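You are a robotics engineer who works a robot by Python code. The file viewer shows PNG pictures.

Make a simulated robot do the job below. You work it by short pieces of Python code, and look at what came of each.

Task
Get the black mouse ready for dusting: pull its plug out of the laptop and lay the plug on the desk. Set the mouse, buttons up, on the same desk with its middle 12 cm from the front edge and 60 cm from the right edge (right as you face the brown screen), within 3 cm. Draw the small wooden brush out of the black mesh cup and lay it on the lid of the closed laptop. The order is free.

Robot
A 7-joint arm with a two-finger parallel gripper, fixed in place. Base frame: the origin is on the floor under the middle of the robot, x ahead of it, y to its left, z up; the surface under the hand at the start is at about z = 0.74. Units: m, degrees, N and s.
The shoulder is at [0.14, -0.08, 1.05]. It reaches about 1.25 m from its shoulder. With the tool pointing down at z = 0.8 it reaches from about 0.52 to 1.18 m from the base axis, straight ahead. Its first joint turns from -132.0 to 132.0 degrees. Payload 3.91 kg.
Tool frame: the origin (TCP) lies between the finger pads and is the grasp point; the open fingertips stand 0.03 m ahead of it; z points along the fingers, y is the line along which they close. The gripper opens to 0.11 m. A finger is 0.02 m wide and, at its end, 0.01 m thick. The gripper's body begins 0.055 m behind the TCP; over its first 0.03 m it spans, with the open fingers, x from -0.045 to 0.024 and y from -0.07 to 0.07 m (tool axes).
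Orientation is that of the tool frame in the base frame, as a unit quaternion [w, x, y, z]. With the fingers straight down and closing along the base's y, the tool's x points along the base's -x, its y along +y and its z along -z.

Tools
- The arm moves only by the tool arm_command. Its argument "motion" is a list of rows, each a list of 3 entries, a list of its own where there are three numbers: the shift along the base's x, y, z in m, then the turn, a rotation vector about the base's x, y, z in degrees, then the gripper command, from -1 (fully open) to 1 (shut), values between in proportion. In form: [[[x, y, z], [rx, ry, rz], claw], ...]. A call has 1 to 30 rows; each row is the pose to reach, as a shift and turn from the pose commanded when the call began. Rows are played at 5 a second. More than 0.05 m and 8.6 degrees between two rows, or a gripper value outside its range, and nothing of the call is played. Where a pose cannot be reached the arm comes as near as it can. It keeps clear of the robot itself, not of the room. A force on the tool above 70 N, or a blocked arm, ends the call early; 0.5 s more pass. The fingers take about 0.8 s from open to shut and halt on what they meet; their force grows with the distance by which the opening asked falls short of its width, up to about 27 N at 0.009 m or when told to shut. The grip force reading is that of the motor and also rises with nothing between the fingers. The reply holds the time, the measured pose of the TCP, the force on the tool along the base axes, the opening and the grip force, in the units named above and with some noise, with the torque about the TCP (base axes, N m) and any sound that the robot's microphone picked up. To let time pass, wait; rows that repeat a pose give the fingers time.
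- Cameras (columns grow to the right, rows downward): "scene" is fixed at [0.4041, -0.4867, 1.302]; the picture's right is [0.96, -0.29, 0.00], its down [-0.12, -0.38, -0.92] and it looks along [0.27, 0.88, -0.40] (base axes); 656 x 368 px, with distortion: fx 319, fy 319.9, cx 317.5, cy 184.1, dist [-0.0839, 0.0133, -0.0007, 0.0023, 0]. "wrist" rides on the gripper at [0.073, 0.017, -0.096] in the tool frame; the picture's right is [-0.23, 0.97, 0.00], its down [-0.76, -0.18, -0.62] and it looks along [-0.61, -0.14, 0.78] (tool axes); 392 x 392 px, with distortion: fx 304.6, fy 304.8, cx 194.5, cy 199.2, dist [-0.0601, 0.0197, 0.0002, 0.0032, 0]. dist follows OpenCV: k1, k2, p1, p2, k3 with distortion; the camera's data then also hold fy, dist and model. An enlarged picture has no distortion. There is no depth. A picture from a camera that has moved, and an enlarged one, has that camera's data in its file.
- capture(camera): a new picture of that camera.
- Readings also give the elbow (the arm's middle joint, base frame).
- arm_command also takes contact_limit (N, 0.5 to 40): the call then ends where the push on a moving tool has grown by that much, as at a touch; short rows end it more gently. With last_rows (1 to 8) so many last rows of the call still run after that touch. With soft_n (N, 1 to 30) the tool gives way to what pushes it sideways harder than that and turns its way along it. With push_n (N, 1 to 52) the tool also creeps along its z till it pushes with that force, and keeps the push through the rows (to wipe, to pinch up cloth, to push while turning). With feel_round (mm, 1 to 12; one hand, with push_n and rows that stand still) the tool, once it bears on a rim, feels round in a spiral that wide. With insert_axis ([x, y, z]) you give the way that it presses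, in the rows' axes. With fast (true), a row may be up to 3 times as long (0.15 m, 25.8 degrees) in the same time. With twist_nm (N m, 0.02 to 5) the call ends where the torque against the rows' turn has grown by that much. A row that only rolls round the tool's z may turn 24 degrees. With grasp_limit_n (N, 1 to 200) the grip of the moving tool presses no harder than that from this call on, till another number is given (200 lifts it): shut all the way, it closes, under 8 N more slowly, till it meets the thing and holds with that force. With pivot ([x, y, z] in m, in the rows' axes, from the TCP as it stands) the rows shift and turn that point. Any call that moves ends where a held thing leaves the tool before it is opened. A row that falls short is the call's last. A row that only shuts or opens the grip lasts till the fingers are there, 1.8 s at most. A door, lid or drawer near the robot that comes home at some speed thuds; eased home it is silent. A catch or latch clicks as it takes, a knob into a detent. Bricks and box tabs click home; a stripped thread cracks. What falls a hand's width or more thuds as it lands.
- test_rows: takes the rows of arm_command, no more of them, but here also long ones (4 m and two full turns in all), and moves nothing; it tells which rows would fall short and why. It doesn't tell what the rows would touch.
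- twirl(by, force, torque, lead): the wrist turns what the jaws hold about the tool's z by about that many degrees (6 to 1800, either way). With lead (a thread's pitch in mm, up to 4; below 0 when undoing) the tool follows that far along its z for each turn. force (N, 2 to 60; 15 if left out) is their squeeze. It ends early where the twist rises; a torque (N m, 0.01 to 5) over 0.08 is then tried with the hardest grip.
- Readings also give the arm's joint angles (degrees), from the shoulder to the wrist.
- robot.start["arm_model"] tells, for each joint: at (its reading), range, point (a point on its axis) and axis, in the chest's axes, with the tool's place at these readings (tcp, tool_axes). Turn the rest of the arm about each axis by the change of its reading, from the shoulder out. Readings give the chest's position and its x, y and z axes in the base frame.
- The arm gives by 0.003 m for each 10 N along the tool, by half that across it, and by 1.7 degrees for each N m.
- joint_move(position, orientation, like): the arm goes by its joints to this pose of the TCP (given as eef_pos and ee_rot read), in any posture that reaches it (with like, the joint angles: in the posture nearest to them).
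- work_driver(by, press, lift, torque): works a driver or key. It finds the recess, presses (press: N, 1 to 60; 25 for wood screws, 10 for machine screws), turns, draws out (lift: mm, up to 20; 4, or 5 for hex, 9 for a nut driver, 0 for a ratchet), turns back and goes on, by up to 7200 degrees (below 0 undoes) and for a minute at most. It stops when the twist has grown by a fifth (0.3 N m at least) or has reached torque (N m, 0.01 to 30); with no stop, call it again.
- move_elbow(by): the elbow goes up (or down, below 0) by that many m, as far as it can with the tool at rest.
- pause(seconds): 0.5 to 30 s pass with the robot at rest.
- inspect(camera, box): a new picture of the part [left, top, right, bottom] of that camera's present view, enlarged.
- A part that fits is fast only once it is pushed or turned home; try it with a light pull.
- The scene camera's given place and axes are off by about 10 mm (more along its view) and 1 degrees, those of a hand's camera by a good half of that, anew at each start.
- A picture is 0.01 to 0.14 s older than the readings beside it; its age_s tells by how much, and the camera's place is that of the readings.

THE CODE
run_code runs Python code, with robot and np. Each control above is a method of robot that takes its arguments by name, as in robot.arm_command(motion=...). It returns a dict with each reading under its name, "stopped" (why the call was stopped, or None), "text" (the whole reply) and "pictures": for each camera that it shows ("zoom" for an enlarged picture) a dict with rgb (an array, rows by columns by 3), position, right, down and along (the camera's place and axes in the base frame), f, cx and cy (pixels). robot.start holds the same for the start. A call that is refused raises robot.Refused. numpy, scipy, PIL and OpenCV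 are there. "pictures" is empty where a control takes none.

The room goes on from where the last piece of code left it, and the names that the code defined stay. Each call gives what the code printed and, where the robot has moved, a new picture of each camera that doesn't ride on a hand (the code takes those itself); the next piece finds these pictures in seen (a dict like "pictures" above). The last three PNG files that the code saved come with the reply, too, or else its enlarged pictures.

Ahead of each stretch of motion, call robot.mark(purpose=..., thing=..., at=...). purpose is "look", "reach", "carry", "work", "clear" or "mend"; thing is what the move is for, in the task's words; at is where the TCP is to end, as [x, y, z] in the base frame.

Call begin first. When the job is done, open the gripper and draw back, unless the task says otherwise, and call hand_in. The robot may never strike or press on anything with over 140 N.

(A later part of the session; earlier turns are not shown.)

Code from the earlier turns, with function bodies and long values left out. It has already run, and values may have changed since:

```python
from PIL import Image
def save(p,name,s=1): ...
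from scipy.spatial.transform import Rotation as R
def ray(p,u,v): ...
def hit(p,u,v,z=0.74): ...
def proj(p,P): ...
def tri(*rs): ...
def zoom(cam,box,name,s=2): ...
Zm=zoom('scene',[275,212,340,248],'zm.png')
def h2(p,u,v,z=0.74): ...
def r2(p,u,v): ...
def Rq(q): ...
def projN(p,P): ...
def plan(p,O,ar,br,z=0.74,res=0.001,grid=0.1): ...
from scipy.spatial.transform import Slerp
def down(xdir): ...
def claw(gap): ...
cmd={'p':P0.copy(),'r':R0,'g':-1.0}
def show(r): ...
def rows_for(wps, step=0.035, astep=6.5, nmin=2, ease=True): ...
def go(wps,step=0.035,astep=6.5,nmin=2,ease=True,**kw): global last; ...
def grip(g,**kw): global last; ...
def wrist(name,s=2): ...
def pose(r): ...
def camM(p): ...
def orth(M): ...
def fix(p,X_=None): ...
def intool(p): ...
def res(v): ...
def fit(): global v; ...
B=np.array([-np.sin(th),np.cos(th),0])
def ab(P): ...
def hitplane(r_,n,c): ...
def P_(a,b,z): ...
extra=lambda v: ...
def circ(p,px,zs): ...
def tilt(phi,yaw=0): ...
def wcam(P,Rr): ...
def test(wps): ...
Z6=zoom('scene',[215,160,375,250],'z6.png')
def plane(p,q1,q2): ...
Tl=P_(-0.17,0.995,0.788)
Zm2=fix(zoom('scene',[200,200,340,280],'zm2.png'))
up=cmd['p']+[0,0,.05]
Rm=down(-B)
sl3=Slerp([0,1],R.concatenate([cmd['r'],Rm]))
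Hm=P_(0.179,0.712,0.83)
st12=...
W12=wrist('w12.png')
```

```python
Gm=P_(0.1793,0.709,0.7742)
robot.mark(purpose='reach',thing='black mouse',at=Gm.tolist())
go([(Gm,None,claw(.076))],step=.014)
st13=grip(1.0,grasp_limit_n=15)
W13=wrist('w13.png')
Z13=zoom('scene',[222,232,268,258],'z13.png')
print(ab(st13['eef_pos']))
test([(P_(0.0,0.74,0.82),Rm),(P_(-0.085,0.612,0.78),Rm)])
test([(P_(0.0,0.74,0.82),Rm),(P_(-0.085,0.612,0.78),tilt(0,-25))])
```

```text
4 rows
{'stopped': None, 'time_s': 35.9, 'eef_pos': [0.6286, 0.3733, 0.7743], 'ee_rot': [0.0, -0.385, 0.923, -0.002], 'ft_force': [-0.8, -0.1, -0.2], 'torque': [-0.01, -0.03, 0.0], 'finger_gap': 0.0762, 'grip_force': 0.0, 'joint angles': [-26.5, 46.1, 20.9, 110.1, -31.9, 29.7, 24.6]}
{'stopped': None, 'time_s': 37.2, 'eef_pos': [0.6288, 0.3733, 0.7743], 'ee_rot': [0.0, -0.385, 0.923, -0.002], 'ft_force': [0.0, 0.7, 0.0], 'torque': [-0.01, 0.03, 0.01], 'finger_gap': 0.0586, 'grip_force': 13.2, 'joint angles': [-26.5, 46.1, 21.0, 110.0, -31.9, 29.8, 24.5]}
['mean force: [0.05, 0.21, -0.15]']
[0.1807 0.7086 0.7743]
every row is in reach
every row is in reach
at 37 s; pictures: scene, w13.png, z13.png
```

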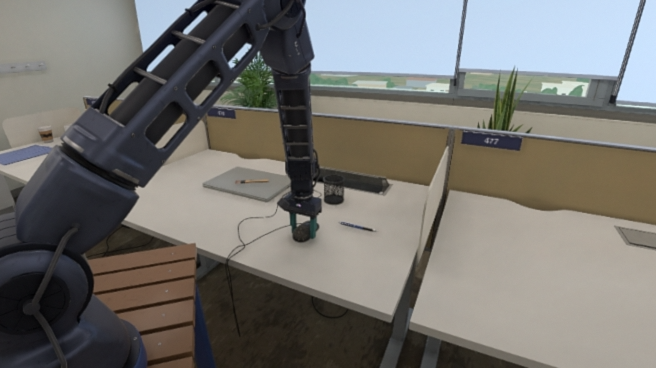

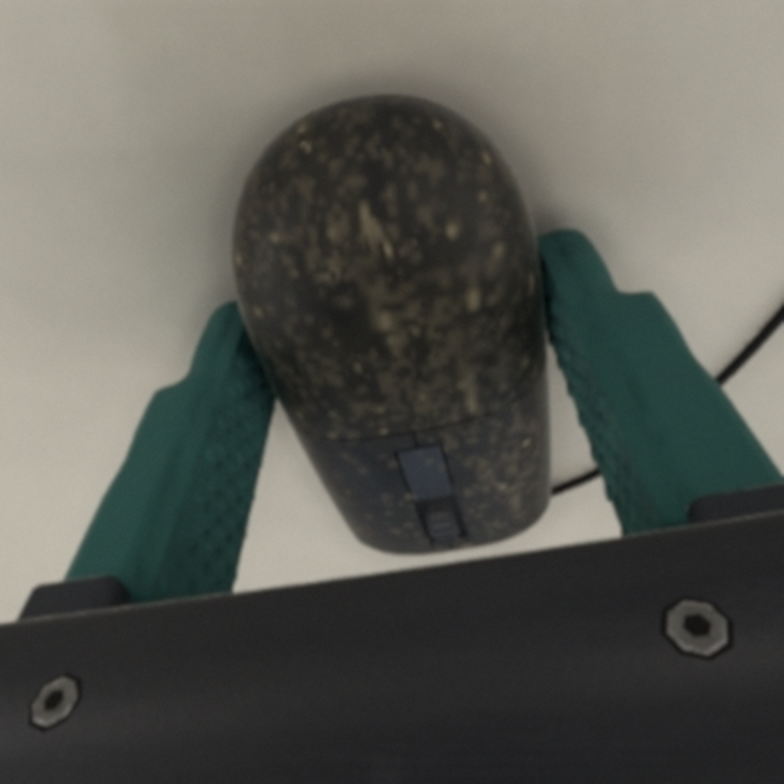

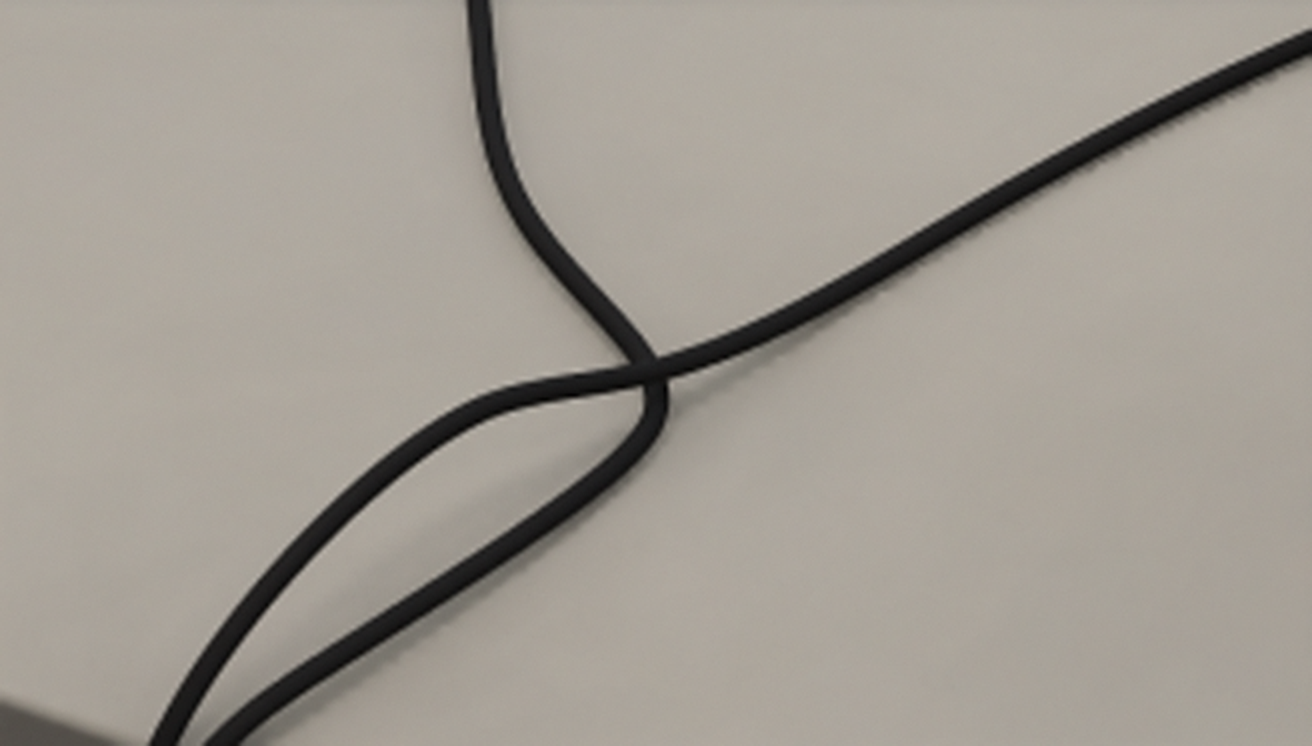

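```python
goal=P_(0.524-0.60,0.504+0.12,0.7742)
robot.mark(purpose='carry',thing='black mouse',at=(goal-0.007*B).tolist())
st14=go([(P_(0.165,0.712,0.812),None,None),(P_(0.03,0.715,0.83),None,None),(P_(-0.07,0.67,0.825),None,None),(P_(-0.095,0.62,0.805),None,None)],step=.022)
W14=wrist('w14.png')
Z14=zoom('scene',[170,195,310,275],'z14.png')
Image.fromarray(plan(fix(Z14),(0,0),(-.25,.25),(.48,.88),z=.7415,res=.0005,grid=.05)).save('plan.png')
print(ab(st14['eef_pos']))
```

```text
16 rows
{'stopped': None, 'time_s': 40.9, 'eef_pos': [0.3706, 0.5051, 0.8051], 'ee_rot': [0.0, -0.385, 0.923, -0.002], 'ft_force': [-1.0, 0.3, -0.5], 'torque': [0.03, 0.0, 0.0], 'finger_gap': 0.0586, 'grip_force': 13.1, 'joint angles': [-51.0, 41.2, 21.4, 115.6, -30.4, 28.8, 49.5]}
[-0.0951  0.6192  0.8051]
at 41 s; pictures: scene, w14.png, z14.png, plan.png
```

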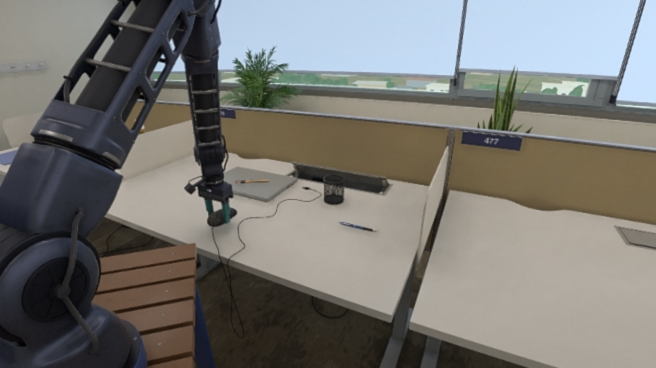

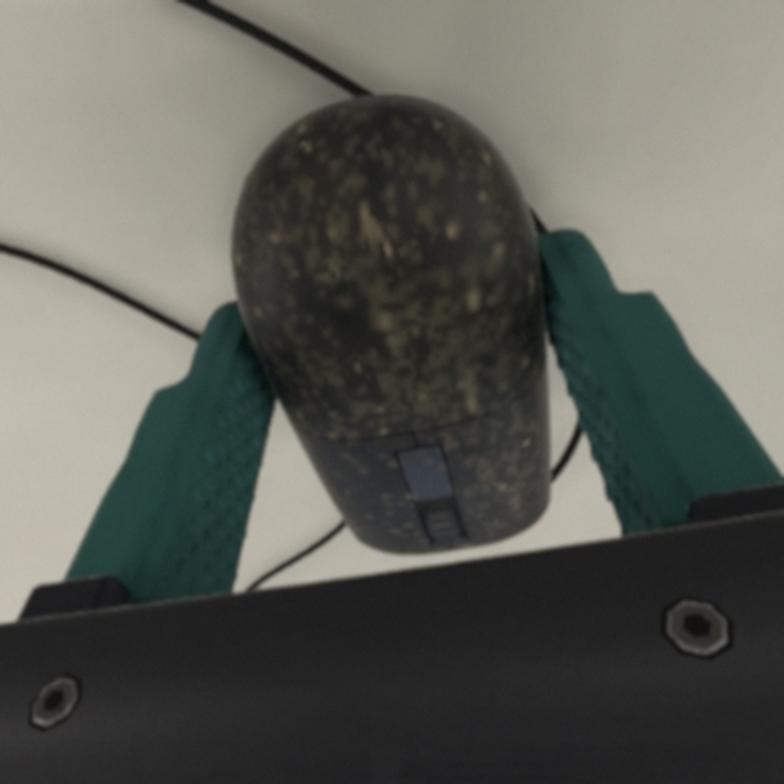

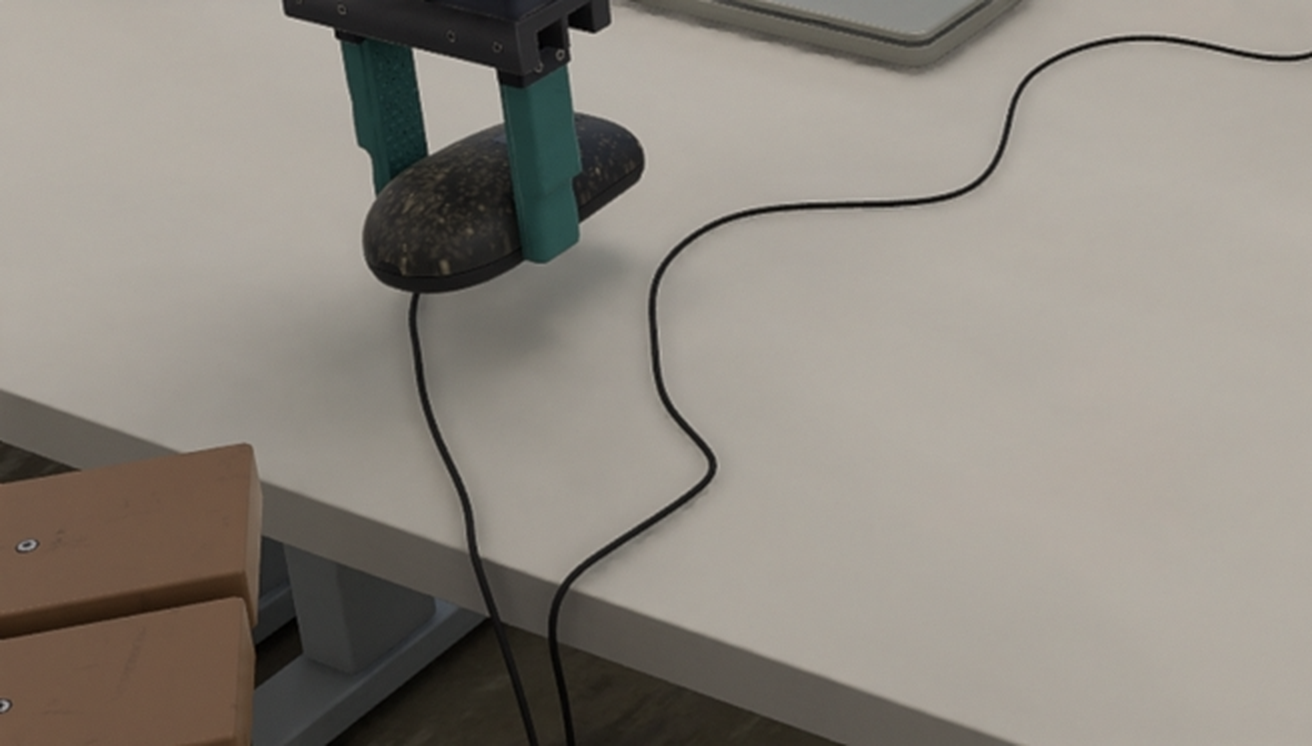

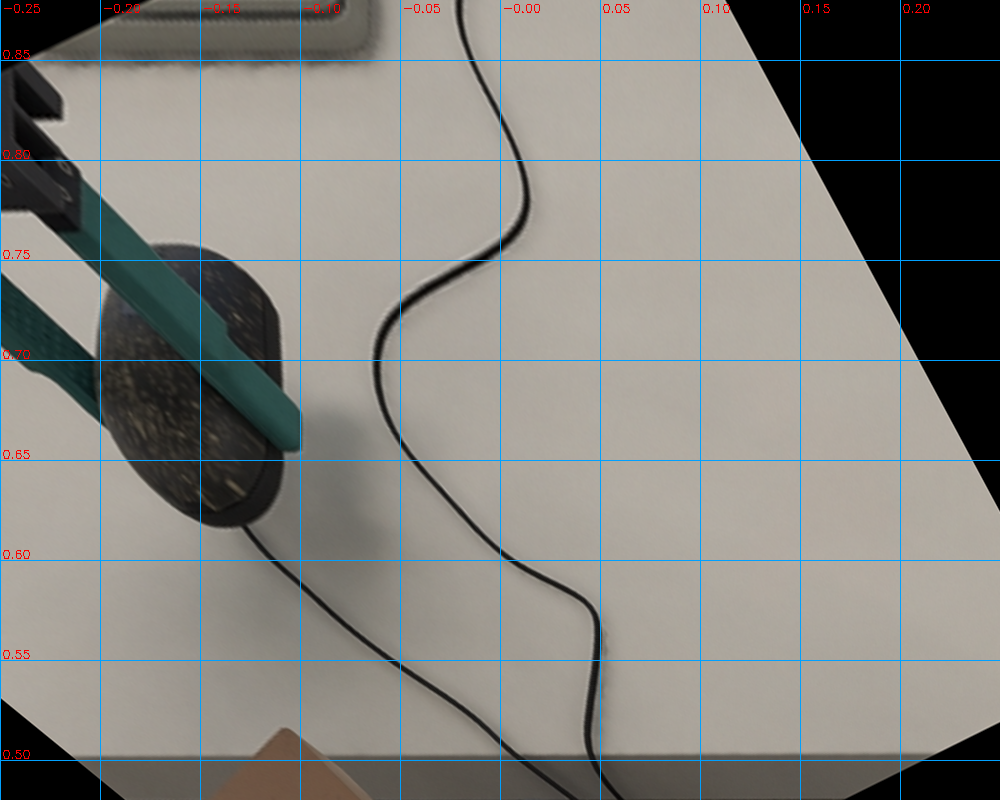

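```python
Rf=tilt(0,32); nose=-Rf.apply([1,0,0])
Tf=goal-0.007*nose
robot.mark(purpose='carry',thing='black mouse',at=Tf.tolist())
st15=go([(Tf+[0,0,.009],Rf,None)],step=.01,astep=5.5)
W15=wrist('w15.png')
Z15=zoom('scene',[185,205,285,262],'z15.png')
print(ab(st15['eef_pos']))
```

```text
6 rows
{'stopped': None, 'time_s': 42.9, 'eef_pos': [0.3863, 0.487, 0.7832], 'ee_rot': [-0.001, -0.621, 0.784, -0.003], 'ft_force': [-0.3, 0.1, -0.4], 'torque': [-0.04, 0.01, -0.05], 'finger_gap': 0.0586, 'grip_force': 13.2, 'joint angles': [-44.9, 44.0, 26.6, 116.8, -40.9, 28.7, 25.2]}
[-0.0712  0.6175  0.7832]
at 43 s; pictures: scene, w15.png, z15.png
```

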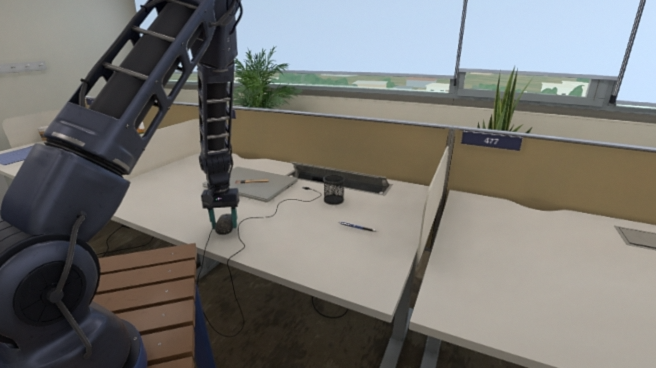

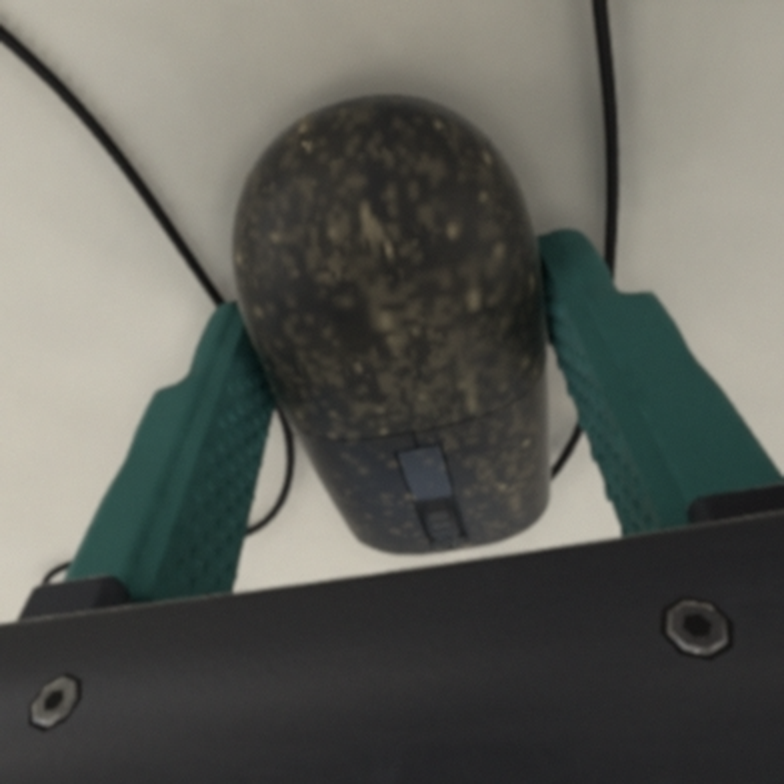

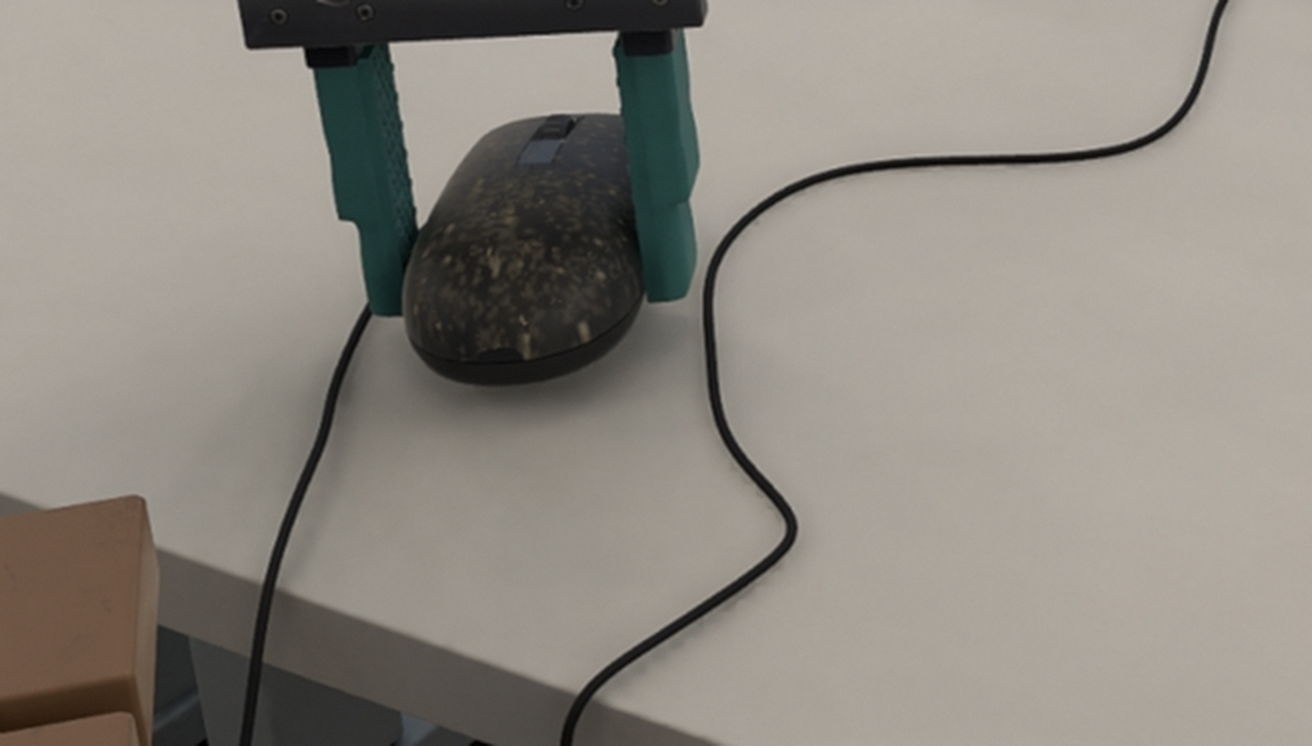

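```python
Tf2=Tf+Rf.apply([0,.002,0])
robot.mark(purpose='carry',thing='black mouse',at=Tf2.tolist())
st16=go([(Tf2+[0,0,.003],None,None),(Tf2-[0,0,.003],None,None)],step=.003,contact_limit=3)
print(ab(st16['eef_pos']))
if st16['eef_pos'][2]<0.776:
    up=cmd['p']+[0,0,.16]
    robot.mark(purpose='clear',thing='black mouse',at=up.tolist())
    grip(claw(.072))
    st17=go([(cmd['p']+[0,0,.05],None,claw(.08)),(up,None,-1.0)],step=.025)
W17=wrist('w17.png')
Z17=zoom('scene',[175,150,435,298],'z17.png')
Z18=zoom('scene',[185,205,285,262],'z18.png')
```

```text
5 rows
{'stopped': "stopped in row 5: the force on the tool changed by as much as was asked; the commanded pose now lies on the row's line, as far along as the tool got", 'time_s': 44.9, 'eef_pos': [0.3834, 0.4867, 0.7734], 'ee_rot': [-0.001, -0.621, 0.784, -0.003], 'ft_force': [-0.7, 0.9, 2.0], 'torque': [-0.01, 0.06, 0.0], 'finger_gap': 0.0586, 'grip_force': 13.8, 'joint angles': [-45.8, 44.8, 25.8, 116.7, -41.4, 28.0, 25.9]}
["stopped in row 5: the force on the tool changed by as much as was asked; the commanded pose now lies on the row's line, as far along as the tool got"]
[-0.073   0.6153  0.7734]
{'stopped': None, 'time_s': 45.7, 'eef_pos': [0.3834, 0.4866, 0.7731], 'ee_rot': [-0.001, -0.621, 0.784, -0.003], 'ft_force': [-0.3, -0.2, -0.1], 'torque': [-0.01, 0.01, 0.03], 'finger_gap': 0.0724, 'grip_force': 0.1, 'joint angles': [-45.8, 44.8, 25.7, 116.7, -41.4, 27.9, 25.9]}
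['mean force: [0.37, 0.31, 0.43]']
7 rows
{'stopped': None, 'time_s': 47.6, 'eef_pos': [0.3835, 0.4873, 0.935], 'ee_rot': [0.0, -0.621, 0.784, 0.001], 'ft_force': [0.1, 0.1, 0.4], 'torque': [-0.01, 0.0, 0.01], 'finger_gap': 0.1097, 'grip_force': 0.1, 'joint angles': [-36.5, 31.8, 37.3, 116.6, -29.1, 40.8, 15.4]}
at 48 s; pictures: scene, w17.png, z17.png, z18.png
```

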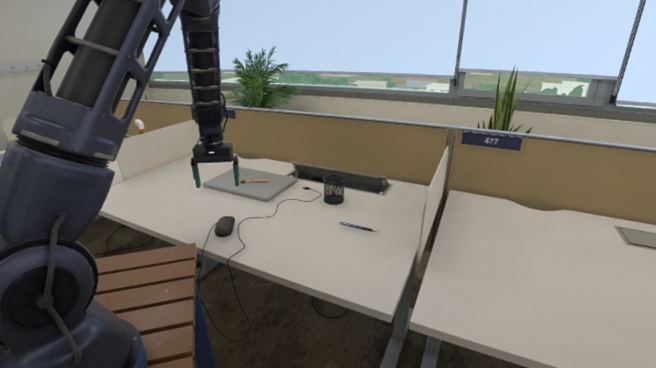

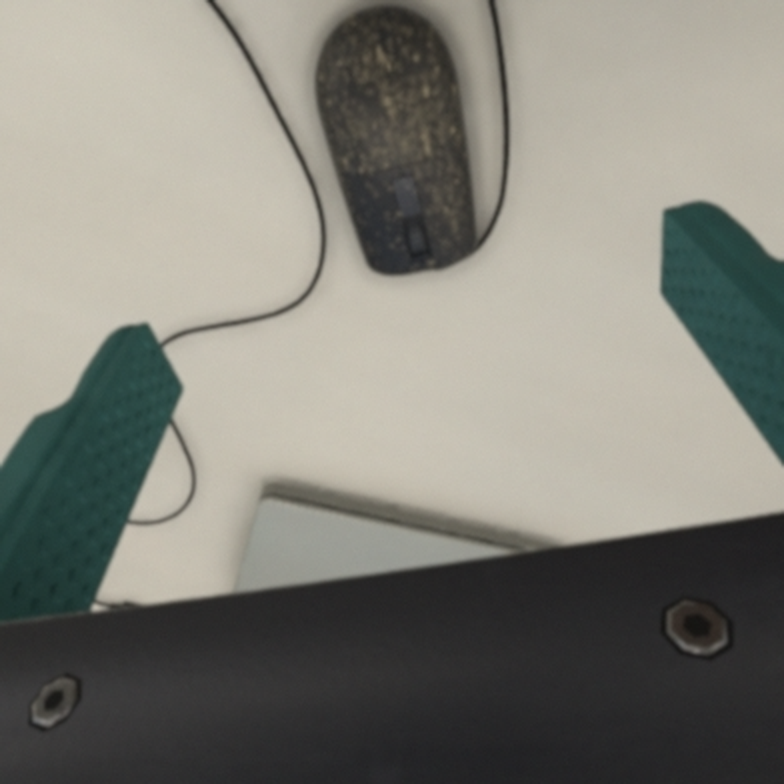

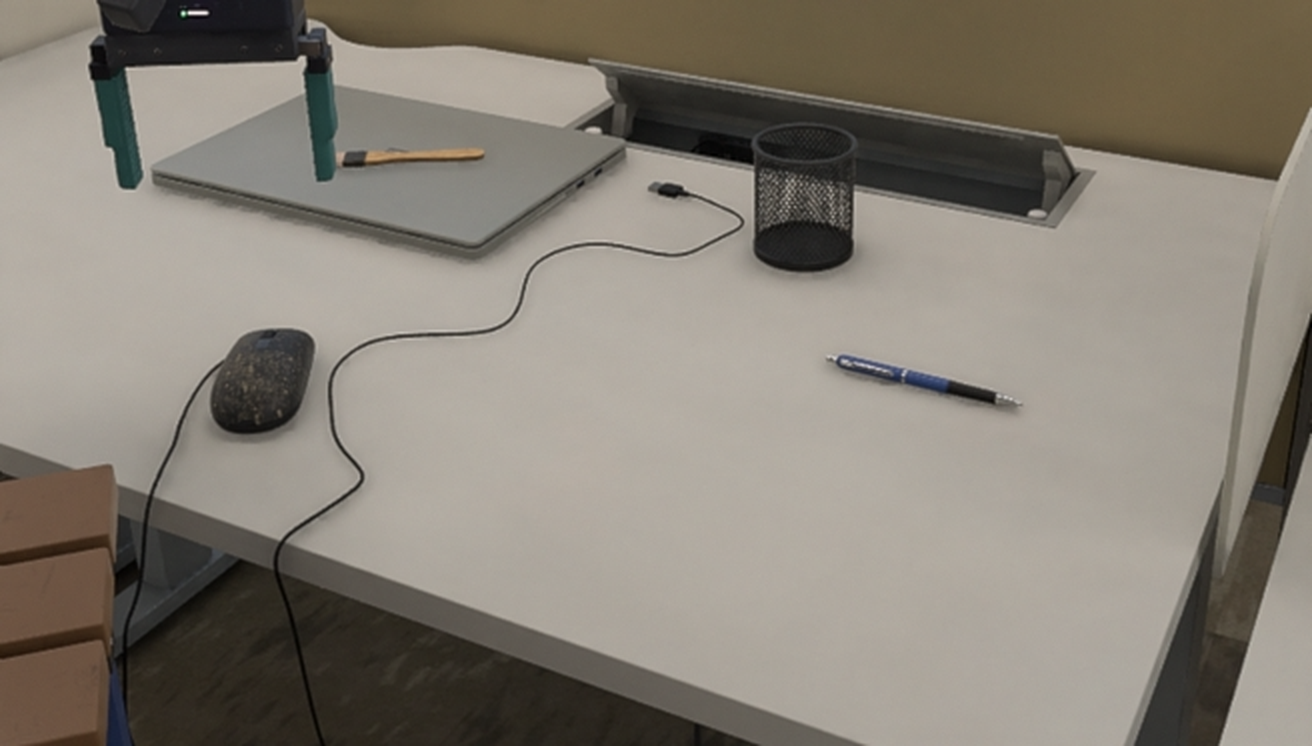

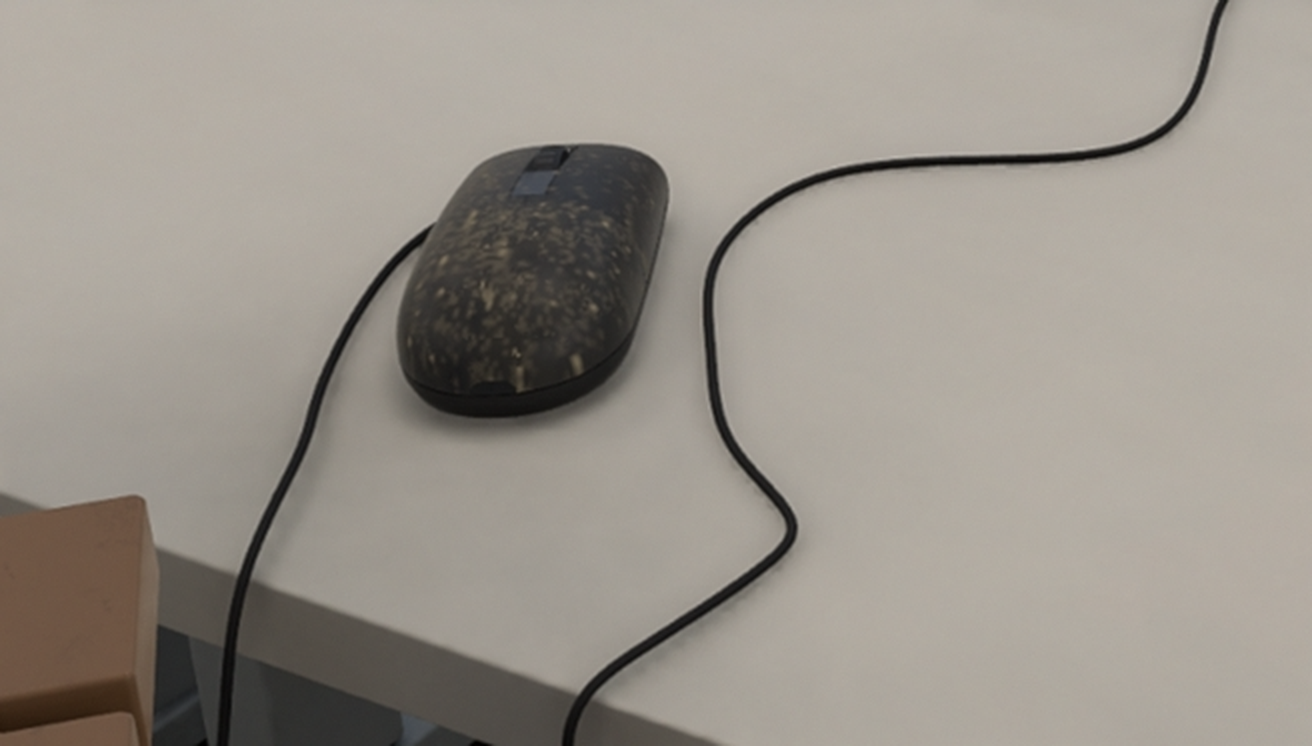

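```python
m=ab((h2(fix(W17),380,5,.75)+h2(fix(W17),424,271,.762))/2)
fr=ab(h2(fix(Z18),400,632,.7405)); rt=ab(h2(fix(Z17),1160,650,.7405))
print(m,fr,rt,'from front',m[1]-fr[1],'from right',rt[0]-m[0])
print('plug',ab(h2(fix(Z17),670,189,.745)),ab(h2(fix(Z6),756,233,.745)))
```

```text
[-0.0803  0.6244  0.756 ] [-0.0108  0.5036  0.7405] [0.5251 0.6379 0.7405] from front 0.12074261681448228 from right 0.6054685755496086
plug [0.0089 1.0395 0.745 ] [0.0101 1.0381 0.745 ]
at 48 s; pictures: none, as the robot has not moved
```

Request:
hand_in()

```text
Handed in.
```

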